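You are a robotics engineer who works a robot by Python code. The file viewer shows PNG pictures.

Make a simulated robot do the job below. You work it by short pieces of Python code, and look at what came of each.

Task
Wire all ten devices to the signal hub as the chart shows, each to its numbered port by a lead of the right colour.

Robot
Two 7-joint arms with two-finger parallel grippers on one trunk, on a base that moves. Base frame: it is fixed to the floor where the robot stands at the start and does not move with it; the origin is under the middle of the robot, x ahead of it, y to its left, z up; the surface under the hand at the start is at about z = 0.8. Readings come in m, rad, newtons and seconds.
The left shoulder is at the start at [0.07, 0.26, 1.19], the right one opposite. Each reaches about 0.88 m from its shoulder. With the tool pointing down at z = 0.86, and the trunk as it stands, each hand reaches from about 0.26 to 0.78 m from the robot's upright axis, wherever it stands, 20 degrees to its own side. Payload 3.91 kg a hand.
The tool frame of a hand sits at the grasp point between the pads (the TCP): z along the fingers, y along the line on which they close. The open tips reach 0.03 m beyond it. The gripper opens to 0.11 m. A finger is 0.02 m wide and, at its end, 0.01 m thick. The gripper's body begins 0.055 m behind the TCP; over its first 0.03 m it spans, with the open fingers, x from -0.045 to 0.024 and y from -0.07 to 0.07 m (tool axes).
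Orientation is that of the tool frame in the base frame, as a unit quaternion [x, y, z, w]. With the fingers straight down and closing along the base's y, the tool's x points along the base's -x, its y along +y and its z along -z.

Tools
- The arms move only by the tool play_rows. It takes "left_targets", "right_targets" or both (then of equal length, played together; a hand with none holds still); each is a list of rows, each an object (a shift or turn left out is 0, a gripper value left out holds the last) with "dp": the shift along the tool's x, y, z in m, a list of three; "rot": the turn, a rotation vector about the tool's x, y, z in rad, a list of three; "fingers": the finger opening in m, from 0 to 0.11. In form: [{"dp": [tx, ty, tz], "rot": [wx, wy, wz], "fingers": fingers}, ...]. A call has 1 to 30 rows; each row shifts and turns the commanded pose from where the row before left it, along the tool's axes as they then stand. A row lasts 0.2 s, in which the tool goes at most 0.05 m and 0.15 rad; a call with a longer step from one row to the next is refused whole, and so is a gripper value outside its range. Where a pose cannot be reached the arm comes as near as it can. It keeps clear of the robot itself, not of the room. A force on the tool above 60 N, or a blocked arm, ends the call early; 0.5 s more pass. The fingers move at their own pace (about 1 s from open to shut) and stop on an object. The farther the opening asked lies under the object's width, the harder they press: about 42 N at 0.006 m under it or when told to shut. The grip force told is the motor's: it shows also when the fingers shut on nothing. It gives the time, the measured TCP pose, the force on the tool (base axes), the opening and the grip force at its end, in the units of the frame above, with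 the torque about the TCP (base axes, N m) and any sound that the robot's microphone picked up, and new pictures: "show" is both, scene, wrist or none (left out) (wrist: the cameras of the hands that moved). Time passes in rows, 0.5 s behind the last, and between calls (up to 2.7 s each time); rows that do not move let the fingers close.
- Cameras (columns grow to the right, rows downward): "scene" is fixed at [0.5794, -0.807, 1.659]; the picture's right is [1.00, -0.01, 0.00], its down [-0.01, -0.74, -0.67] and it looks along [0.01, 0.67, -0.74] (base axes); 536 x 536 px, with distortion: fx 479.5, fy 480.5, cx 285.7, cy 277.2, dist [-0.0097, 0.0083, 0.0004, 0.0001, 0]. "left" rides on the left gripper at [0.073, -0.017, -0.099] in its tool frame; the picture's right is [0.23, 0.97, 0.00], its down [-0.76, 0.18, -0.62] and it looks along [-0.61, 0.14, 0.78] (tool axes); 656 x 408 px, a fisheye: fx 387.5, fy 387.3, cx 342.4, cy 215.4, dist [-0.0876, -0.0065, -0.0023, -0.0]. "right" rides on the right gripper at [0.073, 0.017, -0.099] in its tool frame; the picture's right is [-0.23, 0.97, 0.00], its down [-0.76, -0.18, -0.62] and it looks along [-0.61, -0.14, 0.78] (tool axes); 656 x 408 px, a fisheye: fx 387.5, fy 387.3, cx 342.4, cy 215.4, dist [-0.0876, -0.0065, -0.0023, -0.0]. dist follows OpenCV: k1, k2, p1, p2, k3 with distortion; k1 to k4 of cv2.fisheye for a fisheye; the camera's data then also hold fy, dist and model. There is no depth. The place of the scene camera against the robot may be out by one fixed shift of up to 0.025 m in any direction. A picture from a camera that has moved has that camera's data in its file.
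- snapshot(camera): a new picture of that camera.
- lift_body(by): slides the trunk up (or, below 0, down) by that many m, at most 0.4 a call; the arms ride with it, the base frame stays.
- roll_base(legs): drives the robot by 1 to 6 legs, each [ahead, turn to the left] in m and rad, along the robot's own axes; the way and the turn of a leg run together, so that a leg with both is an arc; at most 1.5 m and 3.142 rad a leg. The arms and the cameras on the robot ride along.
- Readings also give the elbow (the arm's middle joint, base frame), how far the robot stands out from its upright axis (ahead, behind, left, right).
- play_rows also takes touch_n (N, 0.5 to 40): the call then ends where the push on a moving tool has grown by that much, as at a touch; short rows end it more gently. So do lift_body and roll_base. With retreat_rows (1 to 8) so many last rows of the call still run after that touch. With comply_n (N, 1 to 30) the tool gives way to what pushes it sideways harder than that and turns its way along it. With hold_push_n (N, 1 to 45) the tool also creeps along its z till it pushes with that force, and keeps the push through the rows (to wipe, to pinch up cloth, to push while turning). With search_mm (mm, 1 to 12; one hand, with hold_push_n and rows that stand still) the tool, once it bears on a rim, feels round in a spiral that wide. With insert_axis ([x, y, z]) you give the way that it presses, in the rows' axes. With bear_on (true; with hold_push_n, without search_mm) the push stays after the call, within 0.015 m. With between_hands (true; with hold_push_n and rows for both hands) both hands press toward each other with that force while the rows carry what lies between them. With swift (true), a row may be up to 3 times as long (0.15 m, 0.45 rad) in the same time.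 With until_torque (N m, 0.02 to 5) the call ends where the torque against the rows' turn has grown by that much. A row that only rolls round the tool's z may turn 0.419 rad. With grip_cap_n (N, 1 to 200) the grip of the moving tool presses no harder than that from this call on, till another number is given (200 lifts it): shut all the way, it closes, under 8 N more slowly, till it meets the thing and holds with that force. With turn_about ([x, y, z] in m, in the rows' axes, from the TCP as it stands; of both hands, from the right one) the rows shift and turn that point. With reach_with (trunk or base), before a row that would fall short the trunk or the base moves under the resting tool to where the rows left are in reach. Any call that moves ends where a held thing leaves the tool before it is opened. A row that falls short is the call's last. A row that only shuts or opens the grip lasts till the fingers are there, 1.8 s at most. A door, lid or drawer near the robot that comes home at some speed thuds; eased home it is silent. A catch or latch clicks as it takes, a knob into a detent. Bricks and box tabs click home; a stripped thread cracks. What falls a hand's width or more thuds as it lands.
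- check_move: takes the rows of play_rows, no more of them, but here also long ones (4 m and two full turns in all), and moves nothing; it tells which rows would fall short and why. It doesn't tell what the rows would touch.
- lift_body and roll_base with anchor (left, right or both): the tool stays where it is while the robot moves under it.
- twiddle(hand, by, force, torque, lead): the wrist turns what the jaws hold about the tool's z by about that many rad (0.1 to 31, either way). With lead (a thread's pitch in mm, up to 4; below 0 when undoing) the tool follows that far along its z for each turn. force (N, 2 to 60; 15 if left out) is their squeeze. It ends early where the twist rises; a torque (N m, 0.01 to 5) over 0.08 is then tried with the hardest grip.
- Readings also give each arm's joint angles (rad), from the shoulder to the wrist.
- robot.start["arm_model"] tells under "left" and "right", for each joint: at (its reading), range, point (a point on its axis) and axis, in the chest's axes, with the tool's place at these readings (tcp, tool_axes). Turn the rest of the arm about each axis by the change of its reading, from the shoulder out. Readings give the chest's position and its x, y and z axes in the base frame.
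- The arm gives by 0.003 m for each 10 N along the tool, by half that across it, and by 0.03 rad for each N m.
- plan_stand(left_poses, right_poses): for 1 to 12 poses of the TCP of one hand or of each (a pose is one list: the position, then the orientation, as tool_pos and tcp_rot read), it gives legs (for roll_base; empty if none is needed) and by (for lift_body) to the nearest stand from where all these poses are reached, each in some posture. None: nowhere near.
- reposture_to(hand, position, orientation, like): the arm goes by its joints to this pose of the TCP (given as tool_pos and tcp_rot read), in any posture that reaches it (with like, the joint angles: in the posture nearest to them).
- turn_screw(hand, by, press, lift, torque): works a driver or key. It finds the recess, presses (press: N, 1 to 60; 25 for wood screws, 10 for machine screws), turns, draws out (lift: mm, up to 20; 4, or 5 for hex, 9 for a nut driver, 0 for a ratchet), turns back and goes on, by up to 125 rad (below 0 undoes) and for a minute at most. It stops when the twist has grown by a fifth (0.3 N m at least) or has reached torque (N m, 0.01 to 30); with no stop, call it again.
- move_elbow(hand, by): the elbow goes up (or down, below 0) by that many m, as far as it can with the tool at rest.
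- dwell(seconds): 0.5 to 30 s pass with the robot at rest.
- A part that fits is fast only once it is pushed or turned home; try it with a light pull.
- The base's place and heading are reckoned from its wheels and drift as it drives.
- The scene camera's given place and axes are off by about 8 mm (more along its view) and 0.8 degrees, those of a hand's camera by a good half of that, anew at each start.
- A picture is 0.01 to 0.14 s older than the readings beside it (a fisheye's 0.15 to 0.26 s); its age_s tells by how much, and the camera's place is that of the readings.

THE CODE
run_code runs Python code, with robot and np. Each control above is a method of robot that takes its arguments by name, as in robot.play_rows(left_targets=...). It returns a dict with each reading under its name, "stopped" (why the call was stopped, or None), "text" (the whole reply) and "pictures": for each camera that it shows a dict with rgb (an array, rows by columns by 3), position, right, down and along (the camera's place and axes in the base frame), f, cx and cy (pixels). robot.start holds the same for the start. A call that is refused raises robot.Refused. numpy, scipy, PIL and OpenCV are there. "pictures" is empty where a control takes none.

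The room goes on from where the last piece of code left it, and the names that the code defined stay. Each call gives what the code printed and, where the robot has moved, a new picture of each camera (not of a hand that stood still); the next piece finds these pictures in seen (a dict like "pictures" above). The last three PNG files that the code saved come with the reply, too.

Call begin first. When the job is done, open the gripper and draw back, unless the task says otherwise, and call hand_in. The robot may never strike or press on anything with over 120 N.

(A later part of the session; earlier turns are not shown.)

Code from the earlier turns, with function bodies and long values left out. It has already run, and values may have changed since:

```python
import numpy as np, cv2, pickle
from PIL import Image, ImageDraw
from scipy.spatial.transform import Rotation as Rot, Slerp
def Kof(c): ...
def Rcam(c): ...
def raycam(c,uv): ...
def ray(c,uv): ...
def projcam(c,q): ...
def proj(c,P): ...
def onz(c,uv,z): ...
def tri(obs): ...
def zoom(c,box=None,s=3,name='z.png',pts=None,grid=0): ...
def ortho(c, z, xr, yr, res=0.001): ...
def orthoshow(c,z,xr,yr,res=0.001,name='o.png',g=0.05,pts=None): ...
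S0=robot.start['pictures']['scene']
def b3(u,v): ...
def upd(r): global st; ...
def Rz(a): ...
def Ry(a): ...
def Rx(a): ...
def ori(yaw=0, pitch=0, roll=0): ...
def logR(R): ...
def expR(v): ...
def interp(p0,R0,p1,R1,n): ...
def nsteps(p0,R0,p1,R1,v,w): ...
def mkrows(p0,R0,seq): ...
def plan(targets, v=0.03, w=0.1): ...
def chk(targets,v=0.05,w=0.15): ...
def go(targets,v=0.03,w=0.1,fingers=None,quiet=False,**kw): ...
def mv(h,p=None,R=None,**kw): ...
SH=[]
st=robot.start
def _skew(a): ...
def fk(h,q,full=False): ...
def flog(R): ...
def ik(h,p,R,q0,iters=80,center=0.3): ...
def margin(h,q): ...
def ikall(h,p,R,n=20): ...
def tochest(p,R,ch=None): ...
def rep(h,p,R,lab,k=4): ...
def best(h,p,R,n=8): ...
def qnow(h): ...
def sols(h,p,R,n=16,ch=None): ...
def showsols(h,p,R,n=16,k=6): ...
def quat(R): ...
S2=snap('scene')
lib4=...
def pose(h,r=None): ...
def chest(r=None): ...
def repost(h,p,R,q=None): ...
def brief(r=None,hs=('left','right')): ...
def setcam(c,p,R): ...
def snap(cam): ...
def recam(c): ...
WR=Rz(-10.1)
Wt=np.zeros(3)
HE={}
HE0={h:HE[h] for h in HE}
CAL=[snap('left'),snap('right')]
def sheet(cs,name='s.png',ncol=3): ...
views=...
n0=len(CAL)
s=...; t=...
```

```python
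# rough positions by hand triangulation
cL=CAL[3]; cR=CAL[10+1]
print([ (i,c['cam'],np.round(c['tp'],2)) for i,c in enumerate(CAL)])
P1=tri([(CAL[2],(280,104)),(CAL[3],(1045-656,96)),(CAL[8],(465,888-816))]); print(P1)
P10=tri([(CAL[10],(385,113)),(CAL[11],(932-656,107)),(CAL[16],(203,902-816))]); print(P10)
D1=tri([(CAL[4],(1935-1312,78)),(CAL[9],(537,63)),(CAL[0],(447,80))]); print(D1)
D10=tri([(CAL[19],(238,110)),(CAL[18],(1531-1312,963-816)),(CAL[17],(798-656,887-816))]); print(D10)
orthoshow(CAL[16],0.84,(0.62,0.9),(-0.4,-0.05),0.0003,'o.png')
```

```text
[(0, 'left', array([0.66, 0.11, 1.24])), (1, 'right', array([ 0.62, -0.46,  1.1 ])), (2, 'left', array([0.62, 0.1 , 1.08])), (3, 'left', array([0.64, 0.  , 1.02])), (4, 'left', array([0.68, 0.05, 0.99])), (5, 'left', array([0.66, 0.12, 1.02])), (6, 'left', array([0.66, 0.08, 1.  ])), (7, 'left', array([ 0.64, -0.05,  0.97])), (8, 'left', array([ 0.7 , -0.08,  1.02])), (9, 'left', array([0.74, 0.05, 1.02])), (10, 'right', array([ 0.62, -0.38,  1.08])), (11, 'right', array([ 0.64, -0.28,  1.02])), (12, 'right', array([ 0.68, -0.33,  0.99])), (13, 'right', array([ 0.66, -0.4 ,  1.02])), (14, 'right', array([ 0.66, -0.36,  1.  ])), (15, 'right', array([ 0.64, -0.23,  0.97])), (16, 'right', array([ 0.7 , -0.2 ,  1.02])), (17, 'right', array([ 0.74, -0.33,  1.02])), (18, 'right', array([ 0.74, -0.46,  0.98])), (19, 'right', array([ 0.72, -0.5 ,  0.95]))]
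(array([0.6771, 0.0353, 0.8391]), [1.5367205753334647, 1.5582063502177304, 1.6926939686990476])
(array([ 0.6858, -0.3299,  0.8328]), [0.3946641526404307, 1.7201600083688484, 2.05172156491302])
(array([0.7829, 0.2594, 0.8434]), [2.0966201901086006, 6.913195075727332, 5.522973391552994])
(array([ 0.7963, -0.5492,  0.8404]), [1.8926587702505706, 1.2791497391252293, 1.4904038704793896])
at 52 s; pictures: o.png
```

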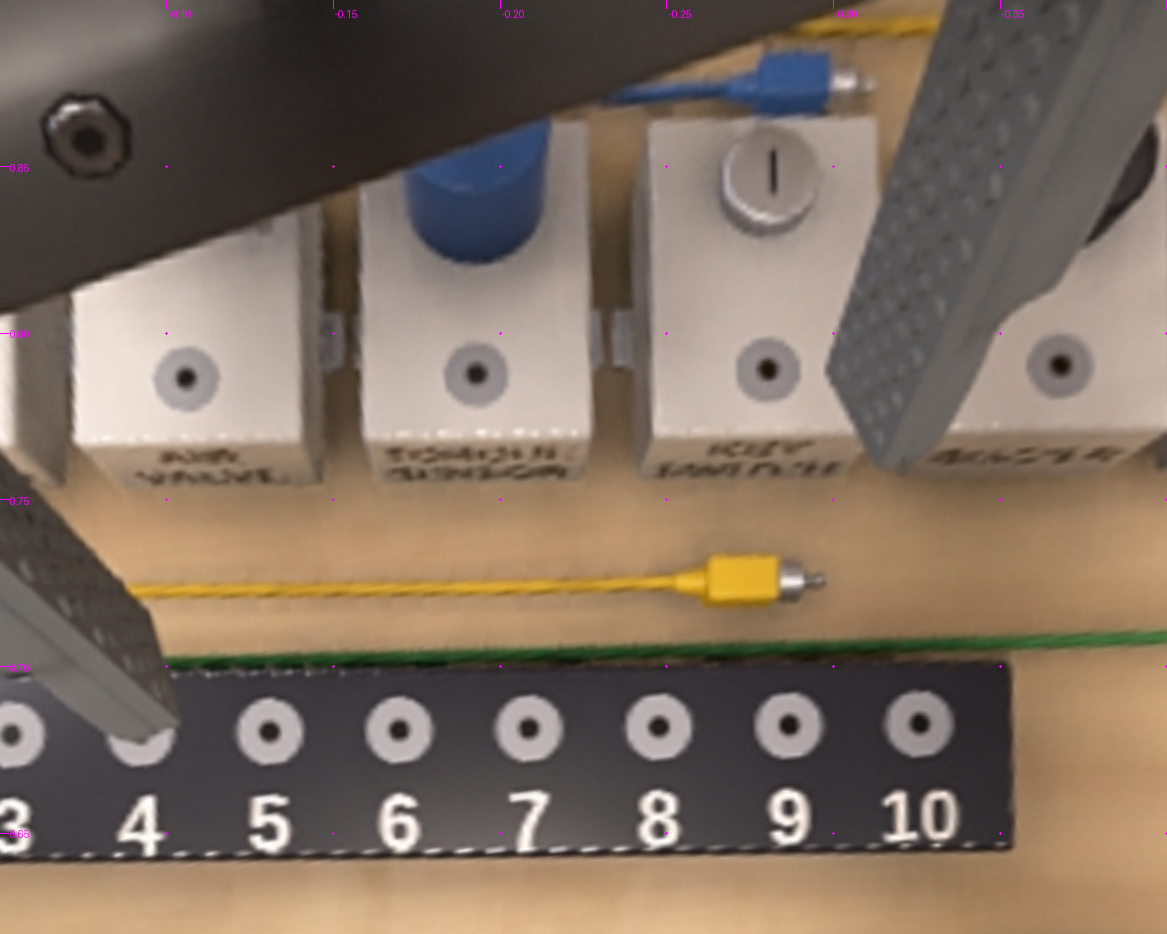

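```python
lib5=r'''
from scipy.optimize import least_squares
def patch(c,P,half=0.025,res=0.0004):
    n=int(round(half/res)); g=np.arange(-n,n+1)*res
    X,Y=np.meshgrid(P[0]-g,P[1]-g,indexing='ij')
    uv=proj(c,np.stack([X.ravel(),Y.ravel(),np.full(X.size,P[2])],1)).astype(np.float32)
    return cv2.remap(c['rgb'],uv[:,0].reshape(X.shape),uv[:,1].reshape(X.shape),cv2.INTER_CUBIC),n
def ringT(kind,res=0.0004,blur=0.0008):
    n=int(0.0135/res); g=np.arange(-n,n+1)*res; r=np.hypot(*np.meshgrid(g,g))
    out=0.25 if kind=='h' else 1.0; ring=0.75
    s=lambda x:1/(1+np.exp(np.clip(-x/blur*1.7,-50,50)))
    return (0.15+(ring-0.15)*s(r-0.003)+(out-ring)*s(r-0.01)).astype(np.float32),n
def detect(c,P,kind,search=0.01,res=0.0004):
    uv0=proj(c,P)[0]; H,W_=c['rgb'].shape[:2]
    if not(8<uv0[0]<W_-8 and 8<uv0[1]<H-8): return None
    d=np.linalg.norm(P-c['position']); T,m=ringT(kind,res,max(0.0005,d/c['f']*1.1))
    im,n=patch(c,P,0.0135+search,res); g=im.astype(np.float32).mean(2)
    M=cv2.matchTemplate(g,T,cv2.TM_CCOEFF_NORMED); i,j=np.unravel_index(M.argmax(),M.shape)
    if i in(0,M.shape[0]-1) or j in(0,M.shape[1]-1): return None
    di=0.5*(M[i-1,j]-M[i+1,j])/(M[i-1,j]-2*M[i,j]+M[i+1,j]); dj=0.5*(M[i,j-1]-M[i,j+1])/(M[i,j-1]-2*M[i,j]+M[i,j+1])
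    Q=np.array([P[0]-(i+di+m-n)*res,P[1]-(j+dj+m-n)*res,P[2]])
    return proj(c,Q)[0],float(M[i,j]),Q
'''
open('lib5.py','w').write(lib5); exec(lib5)
DEV=['stack','start','code','part','air','torque','key','buzzer','socket','clamp']
LM={}
for i in range(10):
    LM[i+1]=P1[0]+(P10[0]-P1[0])*i/9; LM[i+1][2]=0.836
    LM[DEV[i]]=D1[0]+(D10[0]-D1[0])*i/9; LM[DEV[i]][2]=0.841
def kind(k): return 'h' if isinstance(k,int) else 'd'
def collect(cs,search=0.01,thr=0.85,dmax=0.45):
    O=[]
    for i,c in enumerate(cs):
        for k in LM:
            if np.linalg.norm(LM[k]-c['position'])>dmax and c['cam']!='scene': continue
            d=detect(c,LM[k],kind(k),search)
            if d and d[1]>thr: O.append((i,k,d[0],d[1]))
    return O
O=collect(CAL); print(len(O),[sum(o[0]==i for o in O) for i in range(len(CAL))])
def BA(cs,O,mode,sp=0.0007,sr=0.002):
    keys=list(LM); nk=len(keys); nv=len(cs); ki={k:i for i,k in enumerate(keys)}
    byv=[[o for o in O if o[0]==i] for i in range(nv)]
    def base(c):
        if mode=='tool': return c['tp'],c['tR']
        hp,hR=HE0[c['cam']]; R=c['W'][0]@c['R0']@hR.T
        return c['W'][0]@c['p0']+c['W'][1]-R@hp,R
    B=[base(c) for c in cs]
    def unpack(x):
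        L=np.array([LM[k] for k in keys])+x[:3*nk].reshape(-1,3); he={}
        for j,h in enumerate(('left','right')):
            y=x[3*nk+6*j:3*nk+6*j+6]; he[h]=(HE0[h][0]+y[:3],expR(y[3:])@HE0[h][1])
        return L,he,x[3*nk+12:].reshape(-1,6)
    def f(x):
        L,he,V=unpack(x); r=[]
        for i,c in enumerate(cs):
            if not byv[i]: continue
            p=B[i][0]+V[i,:3]; R=expR(V[i,3:])@B[i][1]; hp,hR=he[c['cam']]
            q=(L[[ki[o[1]] for o in byv[i]]]-(p+R@hp))@(R@hR)
            r.append(((projcam(c,q)-np.array([o[2] for o in byv[i]]))/0.25).ravel())
        r.append((V/np.array([sp]*3+[sr]*3)).ravel()); r.append(x[3*nk:3*nk+12]/np.array(([0.004]*3+[0.01]*3)*2)); r.append(x[:3*nk]/0.05)
        return np.concatenate(r)
    s=least_squares(f,np.zeros(3*nk+12+6*nv),loss='soft_l1',x_scale=0.001)
    L,he,V=unpack(s.x); r=s.fun[:2*len(O)]*0.25
    print(mode,'cost',s.cost,'px rms',r.std(),'max',np.abs(r).max(),'V rms',V.std(0))
    cov=np.linalg.inv(s.jac.T@s.jac); sd=np.sqrt(np.diag(cov))
    for j,h in enumerate(he): print(h,he[h][0],np.degrees(logR(he[h][1]@HE0[h][1].T)),'sd',sd[3*nk+6*j:3*nk+6*j+6])
    return dict(zip(keys,L)),he,V
ra=BA(CAL,O,'tool'); rb=BA(CAL,O,'cam')
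for k in LM: print(k,ra[0][k],rb[0][k])
```

```text
175 [0, 6, 5, 11, 7, 9, 11, 14, 12, 4, 7, 14, 7, 10, 12, 14, 14, 6, 7, 5]
tool cost 58.182602664853974 px rms 0.08729341565647503 max 0.4784940663540169 V rms [0.0006 0.001  0.0004 0.0014 0.0012 0.0025]
left [ 0.0678 -0.0171 -0.0986] [ 0.5126  0.1235 -0.2697] sd [0.001  0.001  0.001  0.0019 0.0022 0.002 ]
right [ 0.0794  0.0185 -0.105 ] [-0.1038 -0.3914 -0.2169] sd [0.0008 0.0009 0.001  0.0017 0.0022 0.0018]
cam cost 56.559965045384914 px rms 0.08818668843601145 max 0.5255126041642484 V rms [0.0006 0.0009 0.0008 0.0012 0.0008 0.002 ]
left [ 0.0667 -0.017  -0.1013] [ 0.4031  0.2832 -0.3701] sd [0.001  0.001  0.001  0.002  0.0023 0.0019]
right [ 0.0796  0.0177 -0.1054] [-0.1251 -0.1204 -0.13  ] sd [0.0009 0.0008 0.0009 0.0017 0.0022 0.0017]
1 [0.6781 0.031  0.8404] [0.6782 0.0311 0.8411]
stack [0.7857 0.2582 0.8399] [0.7861 0.2591 0.8406]
2 [ 0.6787 -0.009   0.8404] [ 0.6787 -0.009   0.8411]
start [0.7865 0.1676 0.8402] [0.787  0.1682 0.8407]
3 [ 0.6792 -0.049   0.8404] [ 0.6793 -0.0491  0.8411]
code [0.7878 0.0774 0.8404] [0.7882 0.0777 0.8409]
4 [ 0.6797 -0.0889  0.8404] [ 0.6797 -0.0892  0.8411]
part [ 0.7886 -0.0125  0.8406] [ 0.789  -0.0125  0.8411]
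5 [ 0.6802 -0.129   0.8403] [ 0.6803 -0.1293  0.841 ]
air [ 0.79   -0.1028  0.8406] [ 0.7903 -0.103   0.841 ]
6 [ 0.6808 -0.1689  0.8403] [ 0.6808 -0.1693  0.8409]
torque [ 0.7912 -0.1927  0.8406] [ 0.7916 -0.1932  0.8409]
7 [ 0.6813 -0.2089  0.8403] [ 0.6813 -0.2094  0.8409]
key [ 0.7924 -0.2828  0.8404] [ 0.7928 -0.2835  0.8407]
8 [ 0.6818 -0.249   0.8403] [ 0.6819 -0.2496  0.8408]
buzzer [ 0.7936 -0.3726  0.8404] [ 0.7939 -0.3736  0.8407]
9 [ 0.6824 -0.289   0.8404] [ 0.6824 -0.2897  0.8408]
socket [ 0.7948 -0.4626  0.8404] [ 0.7951 -0.4638  0.8406]
10 [ 0.6829 -0.329   0.8404] [ 0.6829 -0.3298  0.8409]
clamp [ 0.7961 -0.5526  0.8402] [ 0.7964 -0.5541  0.8403]
at 52 s; pictures: none, as the robot has not moved
```

```python
HE.update(ra[1]); LM=dict(ra[0])
dv=LM['stack']-LM['clamp']; dh=LM[1]-LM[10]
a=np.degrees(np.arctan2(-dv[0],dv[1])); print(a,np.degrees(np.arctan2(-dh[0],dh[1])))
Ra=Rz(-a)
WR=Ra@WR
for k in LM: LM[k]=Ra@LM[k]
for i,c in enumerate(CAL):
    c['tp']=Ra@(c['tp']+ra[2][i,:3]); c['tR']=Ra@expR(ra[2][i,3:])@c['tR']; recam(c)
for k in LM: print(k,LM[k])
# scene camera
setcam(S2,WR@S2['p0']+Wt,WR@S2['R0'])
man={1:(968,635),2:(980,667),10:(1094,976),'start':(1048,525),'stack':(1022,469),'clamp':(1386,1251),'socket':(1325,1119),'key':(1224,901),'air':(1143,728)}
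def fitscene(obs,c):
    p0=WR@c['p0']+Wt; R0_=WR@c['R0']
    def f(x):
        q=(np.array([o[0] for o in obs])-(p0+x[:3]))@(expR(x[3:])@R0_)
        return np.r_[((projcam(c,q)-np.array([o[1] for o in obs]))/0.2).ravel(),x[:3]/0.03,x[3:]/0.02]
    s=least_squares(f,np.zeros(6),loss='soft_l1'); print(s.x,s.fun[:-6].std()*0.2)
    return p0+s.x[:3],expR(s.x[3:])@R0_
HE['scene']=fitscene([(LM[k],b3(*man[k])) for k in man],S2); recam(S2)
Os=collect([S2],0.006,0.7); print(len(Os))
HE['scene']=fitscene([(LM[o[1]],o[2]) for o in Os],S2); recam(S2)
orthoshow(S2,0.807,(0.3,1.05),(-0.8,0.5),0.0008,'o.png')
zoom(S2,(330,20,536,330),5,'z.png',grid=20)
```

```text
0.7322698994097255 0.7570593905879399
1 [0.6785 0.0224 0.8404]
stack [0.789  0.2481 0.8399]
2 [ 0.6785 -0.0176  0.8404]
start [0.7886 0.1575 0.8402]
3 [ 0.6785 -0.0576  0.8404]
code [0.7887 0.0673 0.8404]
4 [ 0.6785 -0.0976  0.8404]
part [ 0.7884 -0.0226  0.8406]
5 [ 0.6785 -0.1376  0.8403]
air [ 0.7886 -0.1128  0.8406]
6 [ 0.6786 -0.1776  0.8403]
torque [ 0.7887 -0.2028  0.8406]
7 [ 0.6786 -0.2176  0.8403]
key [ 0.7888 -0.2929  0.8404]
8 [ 0.6786 -0.2577  0.8403]
buzzer [ 0.7888 -0.3827  0.8404]
9 [ 0.6786 -0.2977  0.8404]
socket [ 0.7888 -0.4727  0.8404]
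10 [ 0.6786 -0.3377  0.8404]
clamp [ 0.789  -0.5627  0.8402]
Traceback (most recent call last):
  File "code17", line 12, in <module>
    setcam(S2,WR@S2['p0']+Wt,WR@S2['R0'])
                 ~~^^^^^^
KeyError: 'p0'
at 52 s; pictures: none, as the robot has not moved
```

```python
S2['p0']=np.array(S0['position']); S2['R0']=Rot.from_matrix(Rcam(S0)).as_matrix()
man={1:(968,635),2:(980,667),10:(1094,976),'start':(1048,525),'stack':(1022,469),'clamp':(1386,1251),'socket':(1325,1119),'key':(1224,901),'air':(1143,728)}
def fitscene(obs,c):
    p0=WR@c['p0']+Wt; R0_=WR@c['R0']
    def f(x):
        q=(np.array([o[0] for o in obs])-(p0+x[:3]))@(expR(x[3:])@R0_)
        return np.r_[((projcam(c,q)-np.array([o[1] for o in obs]))/0.2).ravel(),x[:3]/0.03,x[3:]/0.02]
    s=least_squares(f,np.zeros(6),loss='soft_l1'); print(s.x,s.fun[:-6].std()*0.2)
    return p0+s.x[:3],expR(s.x[3:])@R0_
HE['scene']=fitscene([(LM[k],b3(*man[k])) for k in man],S2); recam(S2)
Os=collect([S2],0.006,0.7); print(len(Os))
HE['scene']=fitscene([(LM[o[1]],o[2]) for o in Os],S2); recam(S2)
orthoshow(S2,0.807,(0.3,1.05),(-0.8,0.5),0.0008,'o.png')
zoom(S2,(330,20,536,330),5,'z.png',grid=20)
zoom(CAL[0],None,3,'l.png',grid=20)
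```

```text
[-0.0077  0.0269 -0.0149 -0.0123  0.004   0.0071] 0.12622005777746423
20
[-0.008   0.027  -0.0149 -0.0125  0.0037  0.0075] 0.0431498166591624
at 52 s; pictures: o.png, z.png, l.png
```

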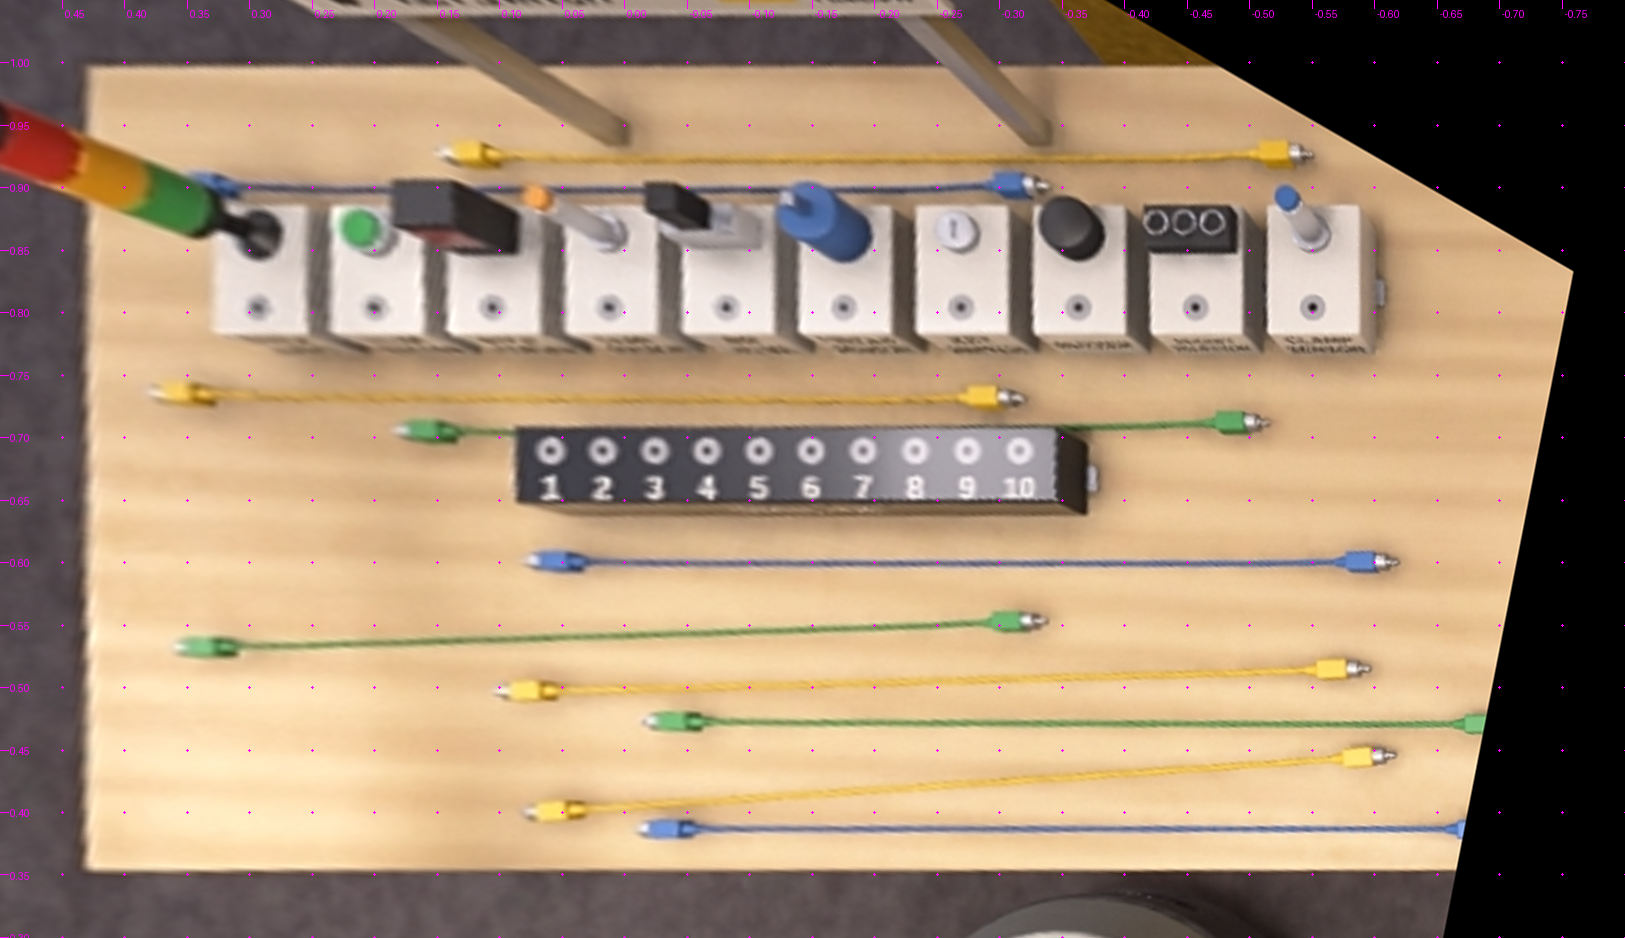

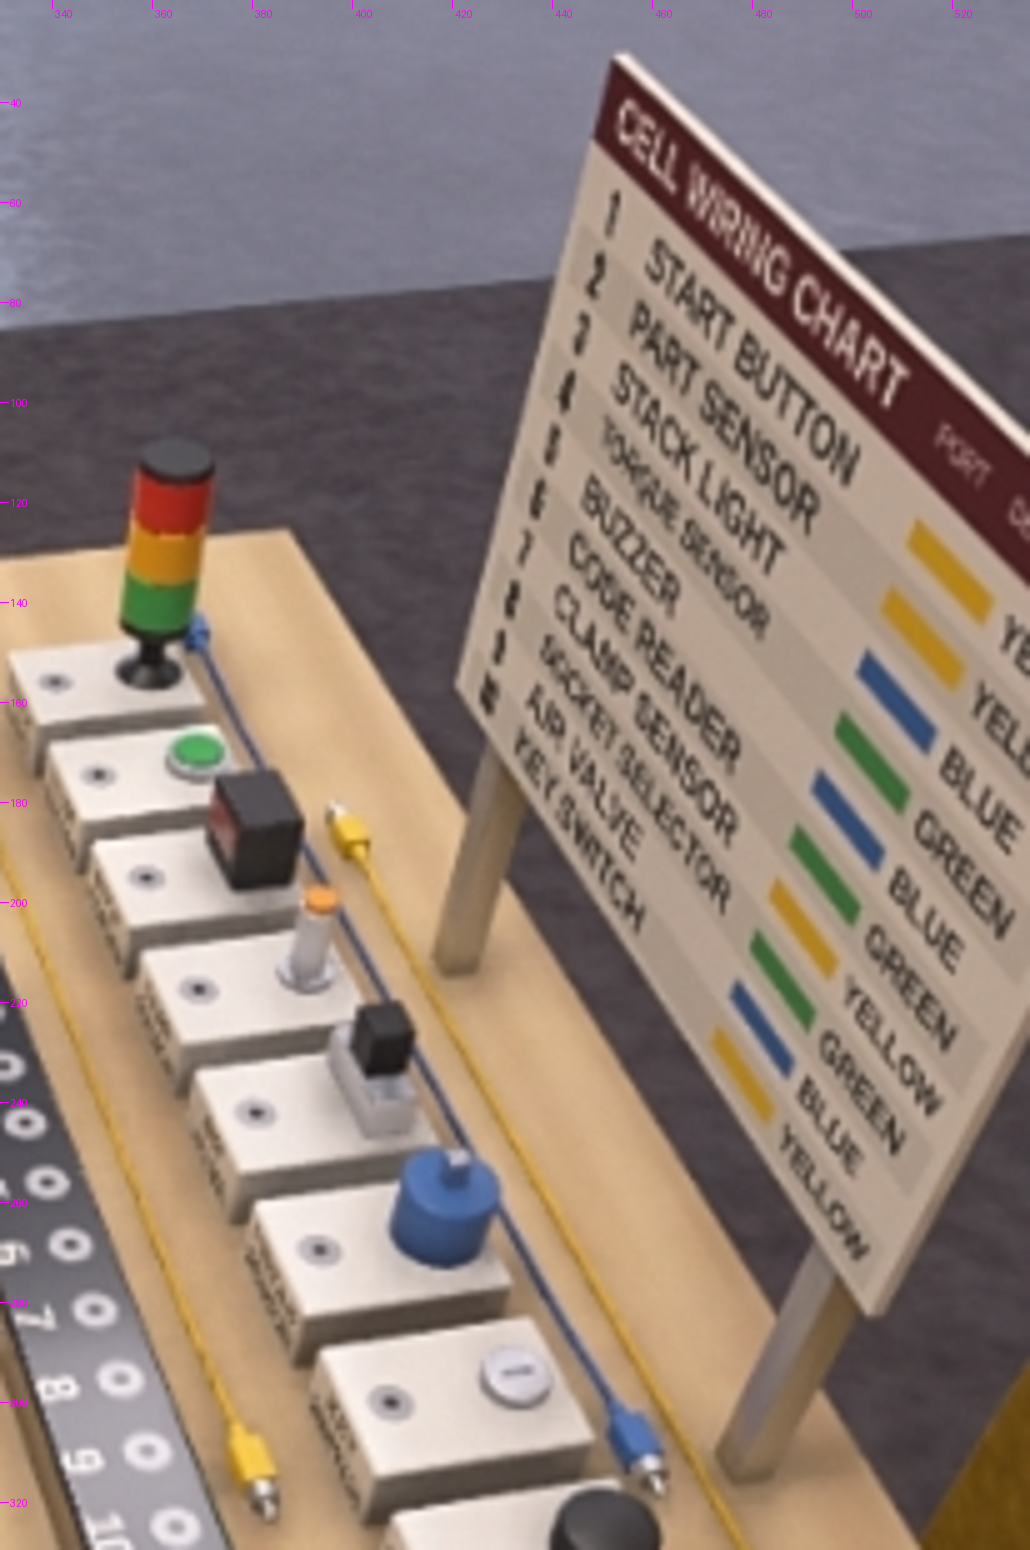

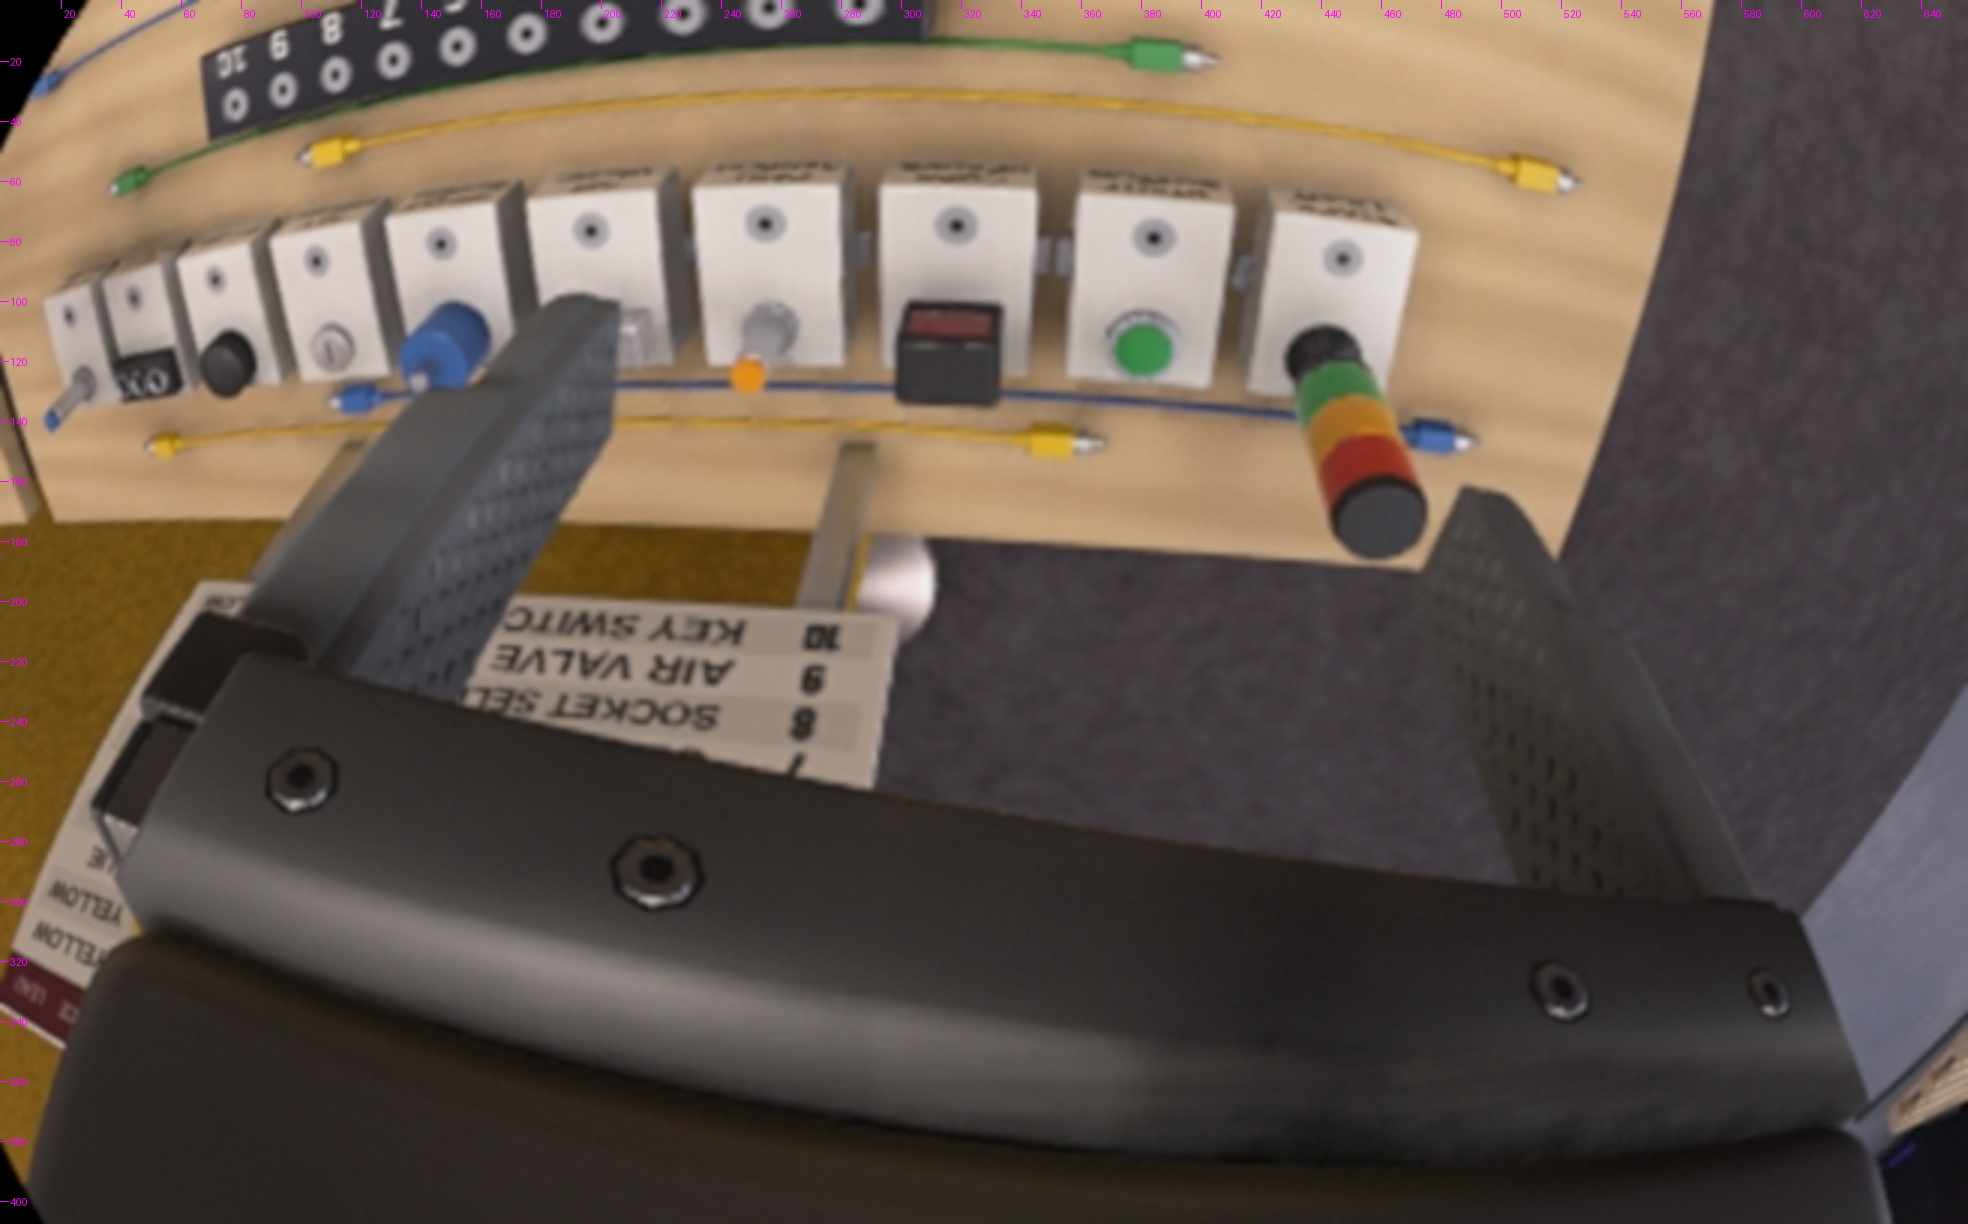

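```python
t={'right':[((0.66,-0.42,1.08),ori(30,25)),((0.62,-0.16,1.2),ori(70,40))]}; s=chk(t); print(s)
t2={'left':[((0.64,0.10,1.04),ori(-20,0))]}; s2=chk(t2); print(s2)
if 'every' in s and 'every' in s2:
    go(t2,fingers={'left':0.03}); go(t,fingers={'right':0.09})
    G1=snap('right'); G1p=pose('left')
    go({'left':[(None,ori(-100,0))]})
    G2=snap('right'); G2p=pose('left')
def planeview(c,p,R,ax,off,r1,r2,res=0.0003):
    # image of the tool plane: ax=1 -> (x,z) plane at y=off ; ax=0 -> (y,z) plane at x=off
    a=np.arange(r1[0],r1[1],res); z=np.arange(r2[0],r2[1],res); Z,A=np.meshgrid(z,a,indexing='ij')
    Q=np.zeros((Z.size,3)); Q[:,2]=Z.ravel(); Q[:,1-ax]=A.ravel(); Q[:,ax]=off
    uv=proj(c,p+Q@R.T).astype(np.float32)
    I=Image.fromarray(cv2.remap(c['rgb'],uv[:,0].reshape(Z.shape),uv[:,1].reshape(Z.shape),cv2.INTER_CUBIC)); D=ImageDraw.Draw(I)
    for x in np.arange(-0.2,0.2,0.02):
        D.text(((x-r1[0])/res,0),'%.2f'%x,fill=(255,0,255)); D.text((0,(x-r2[0])/res),'%.2f'%x,fill=(255,0,255))
        for y in np.arange(-0.2,0.2,0.02):
            X=(x-r1[0])/res;Y=(y-r2[0])/res; D.ellipse([X-1,Y-1,X+1,Y+1],fill=(255,0,255))
    return I
planeview(G1,*G1p,1,0,(-0.08,0.12),(-0.2,0.05)).save('g1.png')
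planeview(G2,*G2p,0,0,(-0.1,0.1),(-0.2,0.05)).save('g2.png')
print(G1p[1].T@(G1['position']-G1p[0]),G2p[1].T@(G2['position']-G2p[0]))
```

```text
every row is in reach
every row is in reach
left at [0.6405 0.0979 1.0387] err 2.5 mm 0.4 deg F [0.2, 0.5, 0.0] q [ 1.9   0.56 -2.12  2.   -1.13  0.1   2.62]
right at [ 0.6182 -0.1582  1.1979] err 3.3 mm 0.2 deg F [0.4, -0.9, 0.7] q [ 1.98  0.47 -1.77  2.18 -0.74 -0.06  2.12]
left at [0.6394 0.0979 1.0392] err 1.5 mm 0.3 deg F [-0.1, -0.1, 0.3] q [ 1.93  0.55 -2.17  2.01 -1.09  0.11  1.24]
[-0.0498 -0.375  -0.1876] [-0.3784 -0.0169 -0.1888]
at 61 s; pictures: scene, right, left, g1.png, g2.png
```

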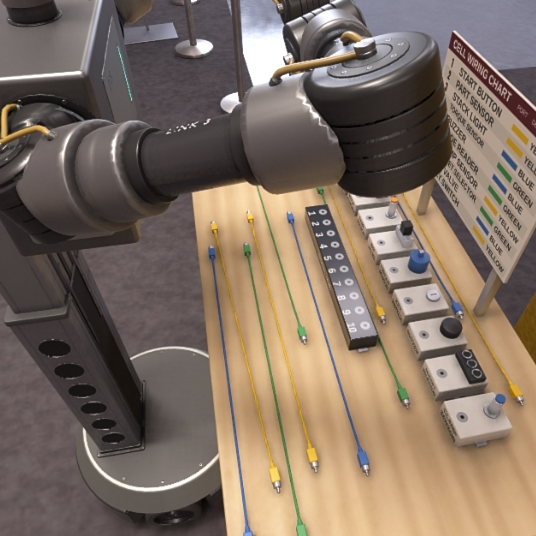

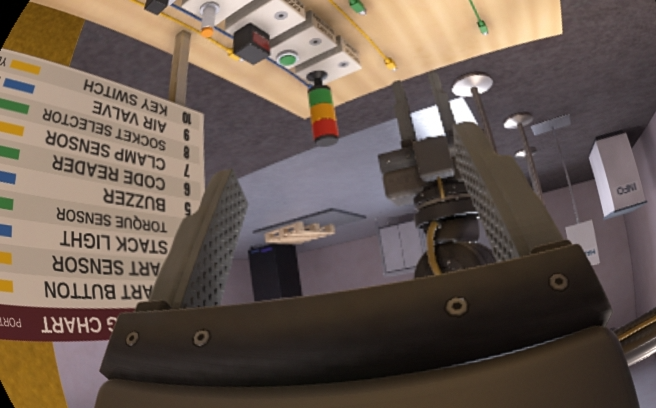

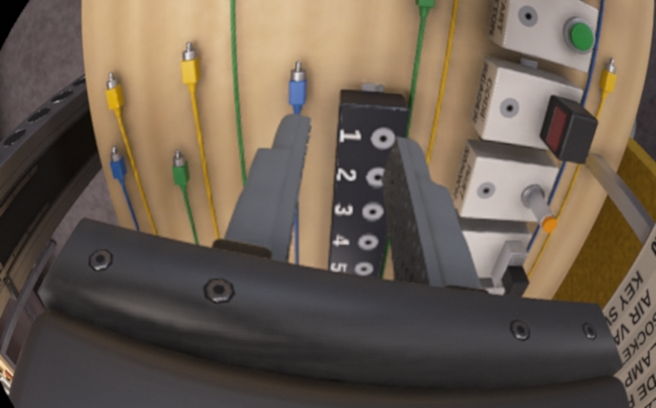

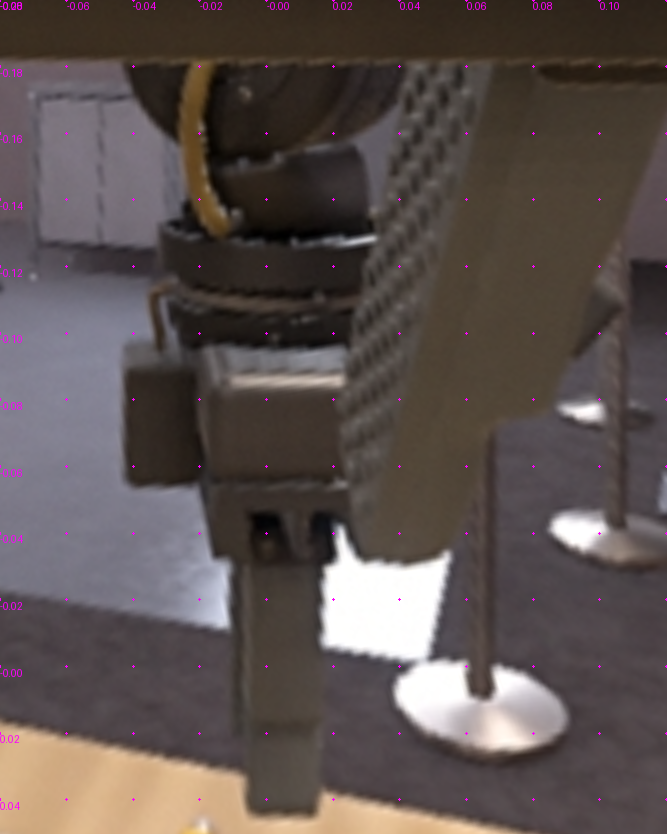

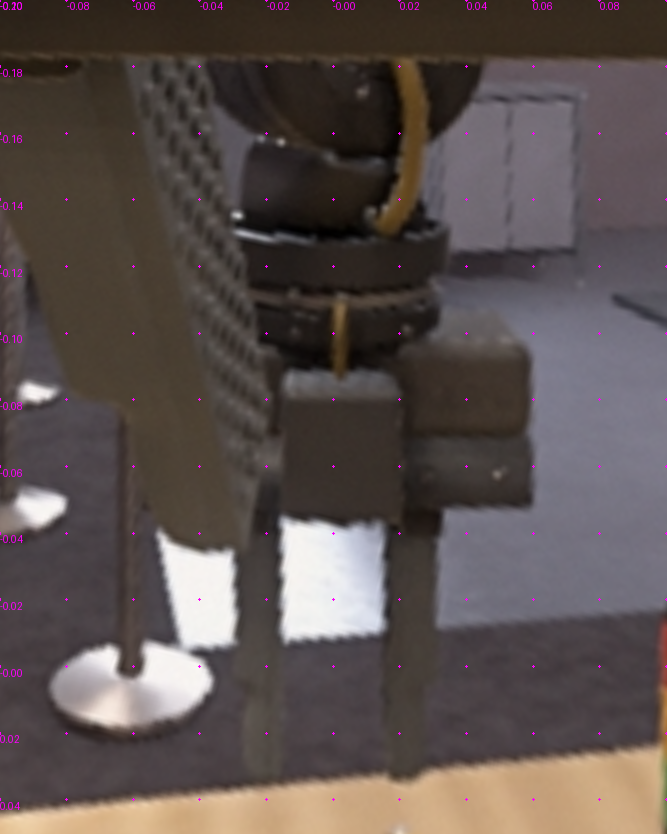

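```python
go({'left':[((0.58,0.28,1.08),ori(-50,0))]},fingers={'left':0.026})
go({'right':[((0.58,-0.25,1.08),ori(40,10))]},fingers={'right':0.026})
ims=[]
for h in ('left','right'):
    c=snap(h); g=c['gap']/2
    pts=[(x,y,z) for x in (-.01,.01) for y in (-g,g,-g-.01,g+.01) for z in (0.03,)]+[(x,y,z) for x in (-.01,.01) for y in (-g,g) for z in (0.01,-0.01)]
    uv=proj(c,c['tp']+np.array(pts)@c['tR'].T)
    ims.append(zoom(c,(230,80,470,280),4,None,uv,20))
sheet(ims,'s.png',2)
for lab,h,p,R in [('E-right','right',(0.60,-0.575,0.83),ori(90,-45)),('E-left','right',(0.60,0.035,0.83),ori(-90,-45)),('E-left','left',(0.60,0.035,0.83),ori(-90,-45)),('air','right',(0.767,-0.113,0.88),ori(10,45)),('air','left',(0.767,-0.113,0.88),ori(-10,45)),('p9','right',(0.657,-0.298,0.88),ori(15,45))]:
    print(lab,h); showsols(h,np.array(p),R)
```

```text
left at [0.5827 0.2827 1.0804] err 3.9 mm 0.4 deg F [-0.1, 0.3, -0.1] q [ 2.16  1.08 -2.27  2.12 -1.29  0.14  1.68]
right at [ 0.5825 -0.2519  1.0806] err 3.2 mm 0.3 deg F [-0.3, 0.0, -0.2] q [ 1.98  0.3  -2.    2.25 -1.03 -0.04  2.75]
E-right right
  m=0.06 d=1.37 [ 1.35  0.36 -2.43  1.51 -1.4  -0.4   1.38] elb [ 0.57 -0.52  1.21]
  m=0.06 d=1.37 [ 1.35  0.36 -2.43  1.51 -1.4  -0.4   1.38] elb [ 0.57 -0.52  1.21]
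  m=0.06 d=3.57 [ 0.24  0.53 -0.49  1.65 -0.43 -1.95 -0.82] elb [ 0.33 -0.58  0.99]
  m=0.05 d=4.07 [ 0.44  0.69 -1.08  1.65  0.53 -1.96 -1.32] elb [ 0.37 -0.62  1.04]
  m=0.02 d=2.53 [ 0.41 -0.38  0.53  1.53  1.32 -0.34  2.77] elb [ 0.4  -0.28  0.99]
E-left right
  m=0.02 d=1.80 [ 0.32 -0.38 -0.2   1.11 -1.04 -1.03  2.88] elb [ 0.37 -0.26  0.99]
  m=0.39 d=5.02 [ 0.92 -0.01 -1.61  1.23 -0.58 -0.16 -2.27] elb [ 0.53 -0.37  1.08]
  m=0.31 d=4.62 [ 1.17 -0.09 -2.11  1.27 -0.22 -0.04 -1.88] elb [ 0.57 -0.34  1.15]
  m=0.02 d=1.80 [ 0.32 -0.38 -0.2   1.11 -1.04 -1.03  2.88] elb [ 0.37 -0.26  0.99]
E-left left
  m=0.02 d=1.36 [ 1.33 -0.28 -2.53  1.26 -1.45  0.09  1.64] elb [ 0.58 -0.01  1.2 ]
  m=0.02 d=1.36 [ 1.33 -0.28 -2.53  1.26 -1.45  0.09  1.64] elb [ 0.58 -0.01  1.2 ]
air right
  m=0.39 d=0.90 [ 1.29 -0.02 -2.    1.34 -0.67 -0.89  2.52] elb [ 0.59 -0.37  1.19]
  m=0.51 d=1.33 [ 0.81  0.11 -1.33  1.39 -0.23 -1.15  1.41] elb [ 0.51 -0.42  1.06]
  m=0.45 d=0.94 [ 1.17  0.05 -1.8   1.35 -0.63 -0.98  2.27] elb [ 0.57 -0.39  1.16]
  m=0.26 d=2.62 [ 0.43 -0.14 -0.82  1.36  0.53 -1.06  0.13] elb [ 0.4  -0.33  0.98]
air left
  m=0.47 d=1.06 [ 1.33  0.14 -2.05  1.5  -0.61 -0.91  2.53] elb [0.6  0.14 1.2 ]
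  m=0.68 d=1.32 [ 0.84  0.27 -1.35  1.52 -0.34 -1.14  1.56] elb [0.52 0.19 1.07]
  m=0.60 d=1.57 [ 0.59  0.2  -1.05  1.53  0.04 -1.17  0.91] elb [0.46 0.17 1.01]
  m=0.29 d=1.84 [ 0.32 -0.11 -0.62  1.51  0.53 -1.06 -0.07] elb [0.38 0.06 0.96]
p9 right
  m=0.43 d=1.06 [ 1.22  0.59 -2.14  2.   -0.03 -1.1   1.88] elb [ 0.53 -0.59  1.18]
  m=0.51 d=1.64 [ 0.45  0.64 -1.1   2.   -0.12 -1.12  1.11] elb [ 0.38 -0.6   1.03]
  m=0.51 d=1.19 [ 0.92  0.69 -1.72  2.   -0.07 -1.11  1.56] elb [ 0.47 -0.62  1.12]
  m=0.36 d=2.76 [-0.07 -0.05 -0.15  2.   -0.13 -1.16 -0.01] elb [ 0.23 -0.38  0.93]
at 65 s; pictures: scene, right, left, s.png
```

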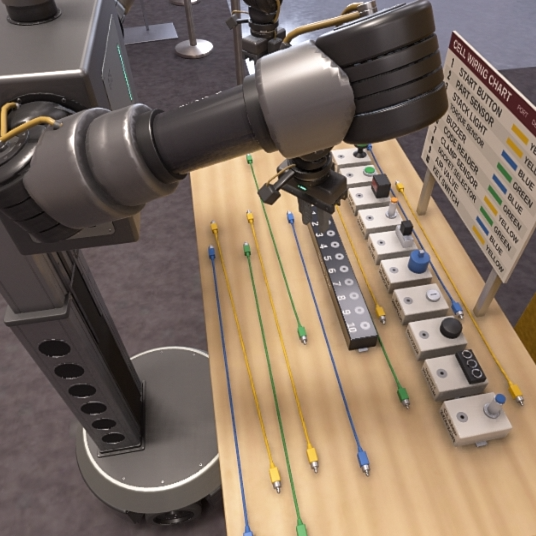

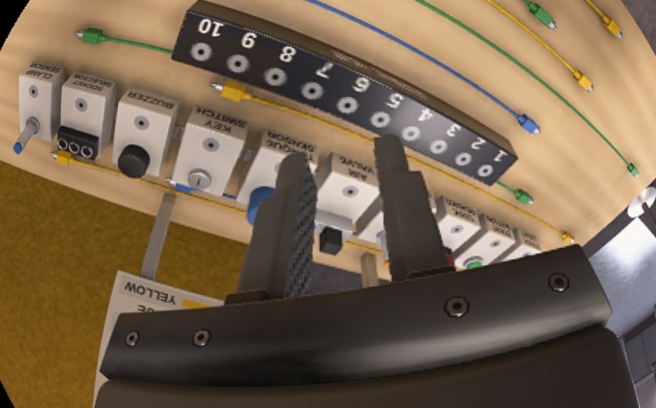

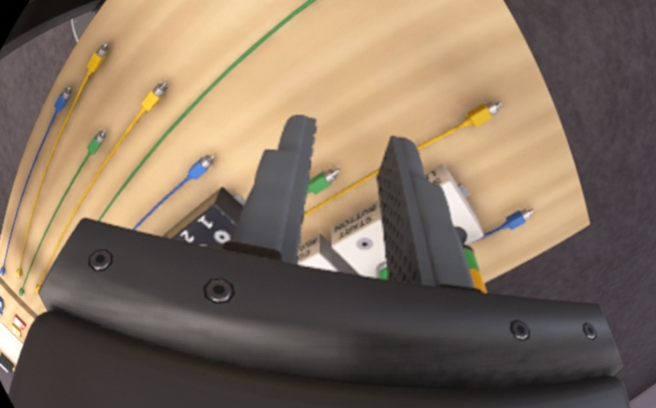

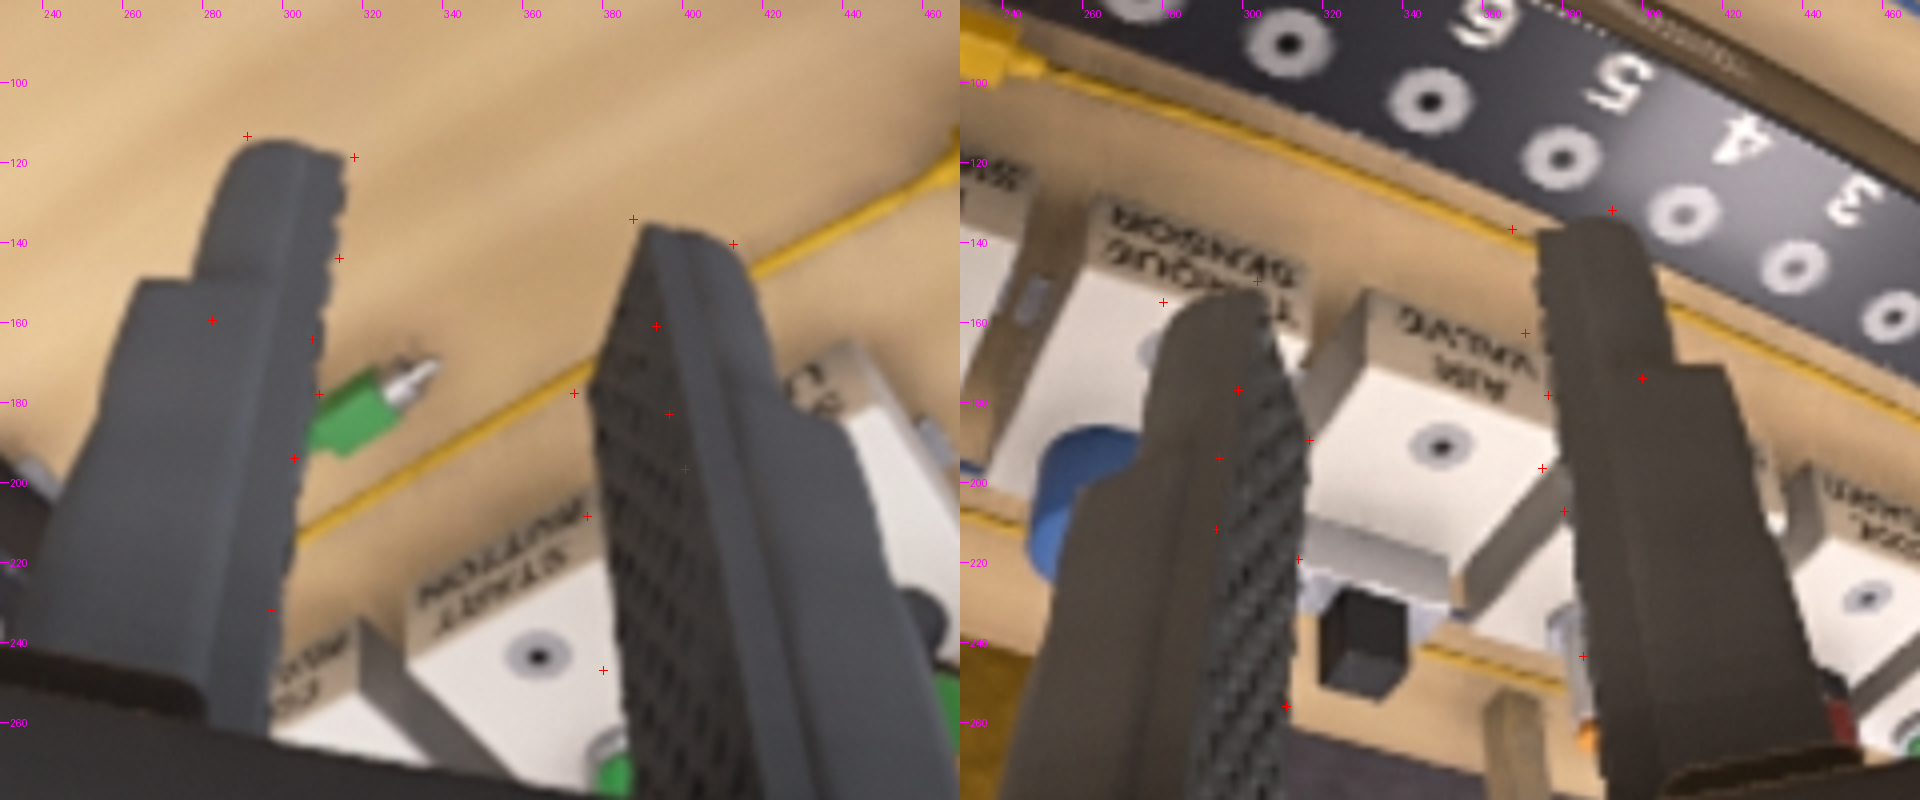

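```python
HE['right']=(HE['right'][0]+np.array([0,-0.0012,0]),HE['right'][1])
QS=[np.array([1.4,0.5,-2.0,1.6,-0.9,-0.2,1.6]),np.array([1.0,0.6,-1.4,1.6,-0.6,-0.8,1.4]),np.array([1.4,0.2,-2.2,1.0,-1.0,0.2,1.4])]
def fam(h,p,R,ch):
    pc,Rc=tochest(p,R,ch); b=(-1,None)
    for q0 in QS:
        q,e=ik(h,pc,Rc,q0,50)
        if e<1e-3 and q[6]>0 and q[2]<-0.6 and margin(h,q)>b[0]: b=(margin(h,q),q)
    return b
def CH(u,v,hd,z): return np.array([u,v,z]),Rz(hd)
for z,hd,u0 in ((1.42,0,0.16),(1.38,0,0.10),(1.31,-25,0.16),(1.40,-25,0.16)):
    print('z',z,'hd',hd,'u',u0,' right hand outward pick; v=',(-0.25,-0.35,-0.45,-0.55,-0.65))
    for u in (0.72,0.6,0.5,0.4):
        print(u,['%.2f'%fam('right',np.array([u,v,0.83]),ori(90,-45),CH(u0,-0.14,hd,z))[0] for v in (-0.25,-0.35,-0.45,-0.55,-0.65)])
    print(' ins',[(k,'%.2f'%fam('right',LM[k]+np.array([-0.022,0,0.04]),ori(12,45),CH(u0,-0.14,hd,z))[0]) for k in (1,3,5,7,10,'part','air','torque','key','socket','clamp')])
```

```text
z 1.42 hd 0 u 0.16  right hand outward pick; v= (-0.25, -0.35, -0.45, -0.55, -0.65)
0.72 ['-1.00', '-1.00', '-1.00', '-1.00', '-1.00']
0.6 ['0.16', '0.02', '0.07', '0.16', '0.31']
0.5 ['-1.00', '0.02', '0.03', '0.08', '0.21']
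0.4 ['-1.00', '-1.00', '-1.00', '0.02', '0.12']
 ins [(1, '0.16'), (3, '0.39'), (5, '0.59'), (7, '0.74'), (10, '0.82'), ('part', '0.15'), ('air', '0.44'), ('torque', '0.67'), ('key', '0.86'), ('socket', '1.12'), ('clamp', '1.13')]
z 1.38 hd 0 u 0.1  right hand outward pick; v= (-0.25, -0.35, -0.45, -0.55, -0.65)
0.72 ['-1.00', '-1.00', '-1.00', '-1.00', '-1.00']
0.6 ['0.16', '0.02', '0.06', '0.15', '0.28']
0.5 ['-1.00', '0.02', '0.04', '0.08', '0.18']
0.4 ['-1.00', '-1.00', '-1.00', '0.02', '0.09']
 ins [(1, '0.15'), (3, '0.39'), (5, '0.60'), (7, '0.80'), (10, '0.85'), ('part', '0.04'), ('air', '0.39'), ('torque', '0.62'), ('key', '0.81'), ('socket', '1.11'), ('clamp', '1.04')]
z 1.31 hd -25 u 0.16  right hand outward pick; v= (-0.25, -0.35, -0.45, -0.55, -0.65)
0.72 ['-1.00', '-1.00', '-1.00', '-1.00', '-1.00']
0.6 ['-1.00', '-1.00', '-1.00', '0.04', '0.16']
0.5 ['-1.00', '-1.00', '-1.00', '0.02', '0.08']
0.4 ['-1.00', '-1.00', '-1.00', '-1.00', '0.02']
 ins [(1, '-1.00'), (3, '0.05'), (5, '0.25'), (7, '0.44'), (10, '0.70'), ('part', '-1.00'), ('air', '-1.00'), ('torque', '0.21'), ('key', '0.40'), ('socket', '0.68'), ('clamp', '0.76')]
z 1.4 hd -25 u 0.16  right hand outward pick; v= (-0.25, -0.35, -0.45, -0.55, -0.65)
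0.72 ['-1.00', '-1.00', '-1.00', '-1.00', '-1.00']
0.6 ['-1.00', '-1.00', '-1.00', '0.24', '-1.00']
0.5 ['-1.00', '-1.00', '0.02', '0.06', '0.22']
0.4 ['-1.00', '-1.00', '-1.00', '0.02', '0.09']
 ins [(1, '-1.00'), (3, '-1.00'), (5, '0.20'), (7, '0.39'), (10, '0.65'), ('part', '-1.00'), ('air', '-1.00'), ('torque', '0.09'), ('key', '0.30'), ('socket', '0.55'), ('clamp', '0.56')]
at 65 s; pictures: none, as the robot has not moved
```

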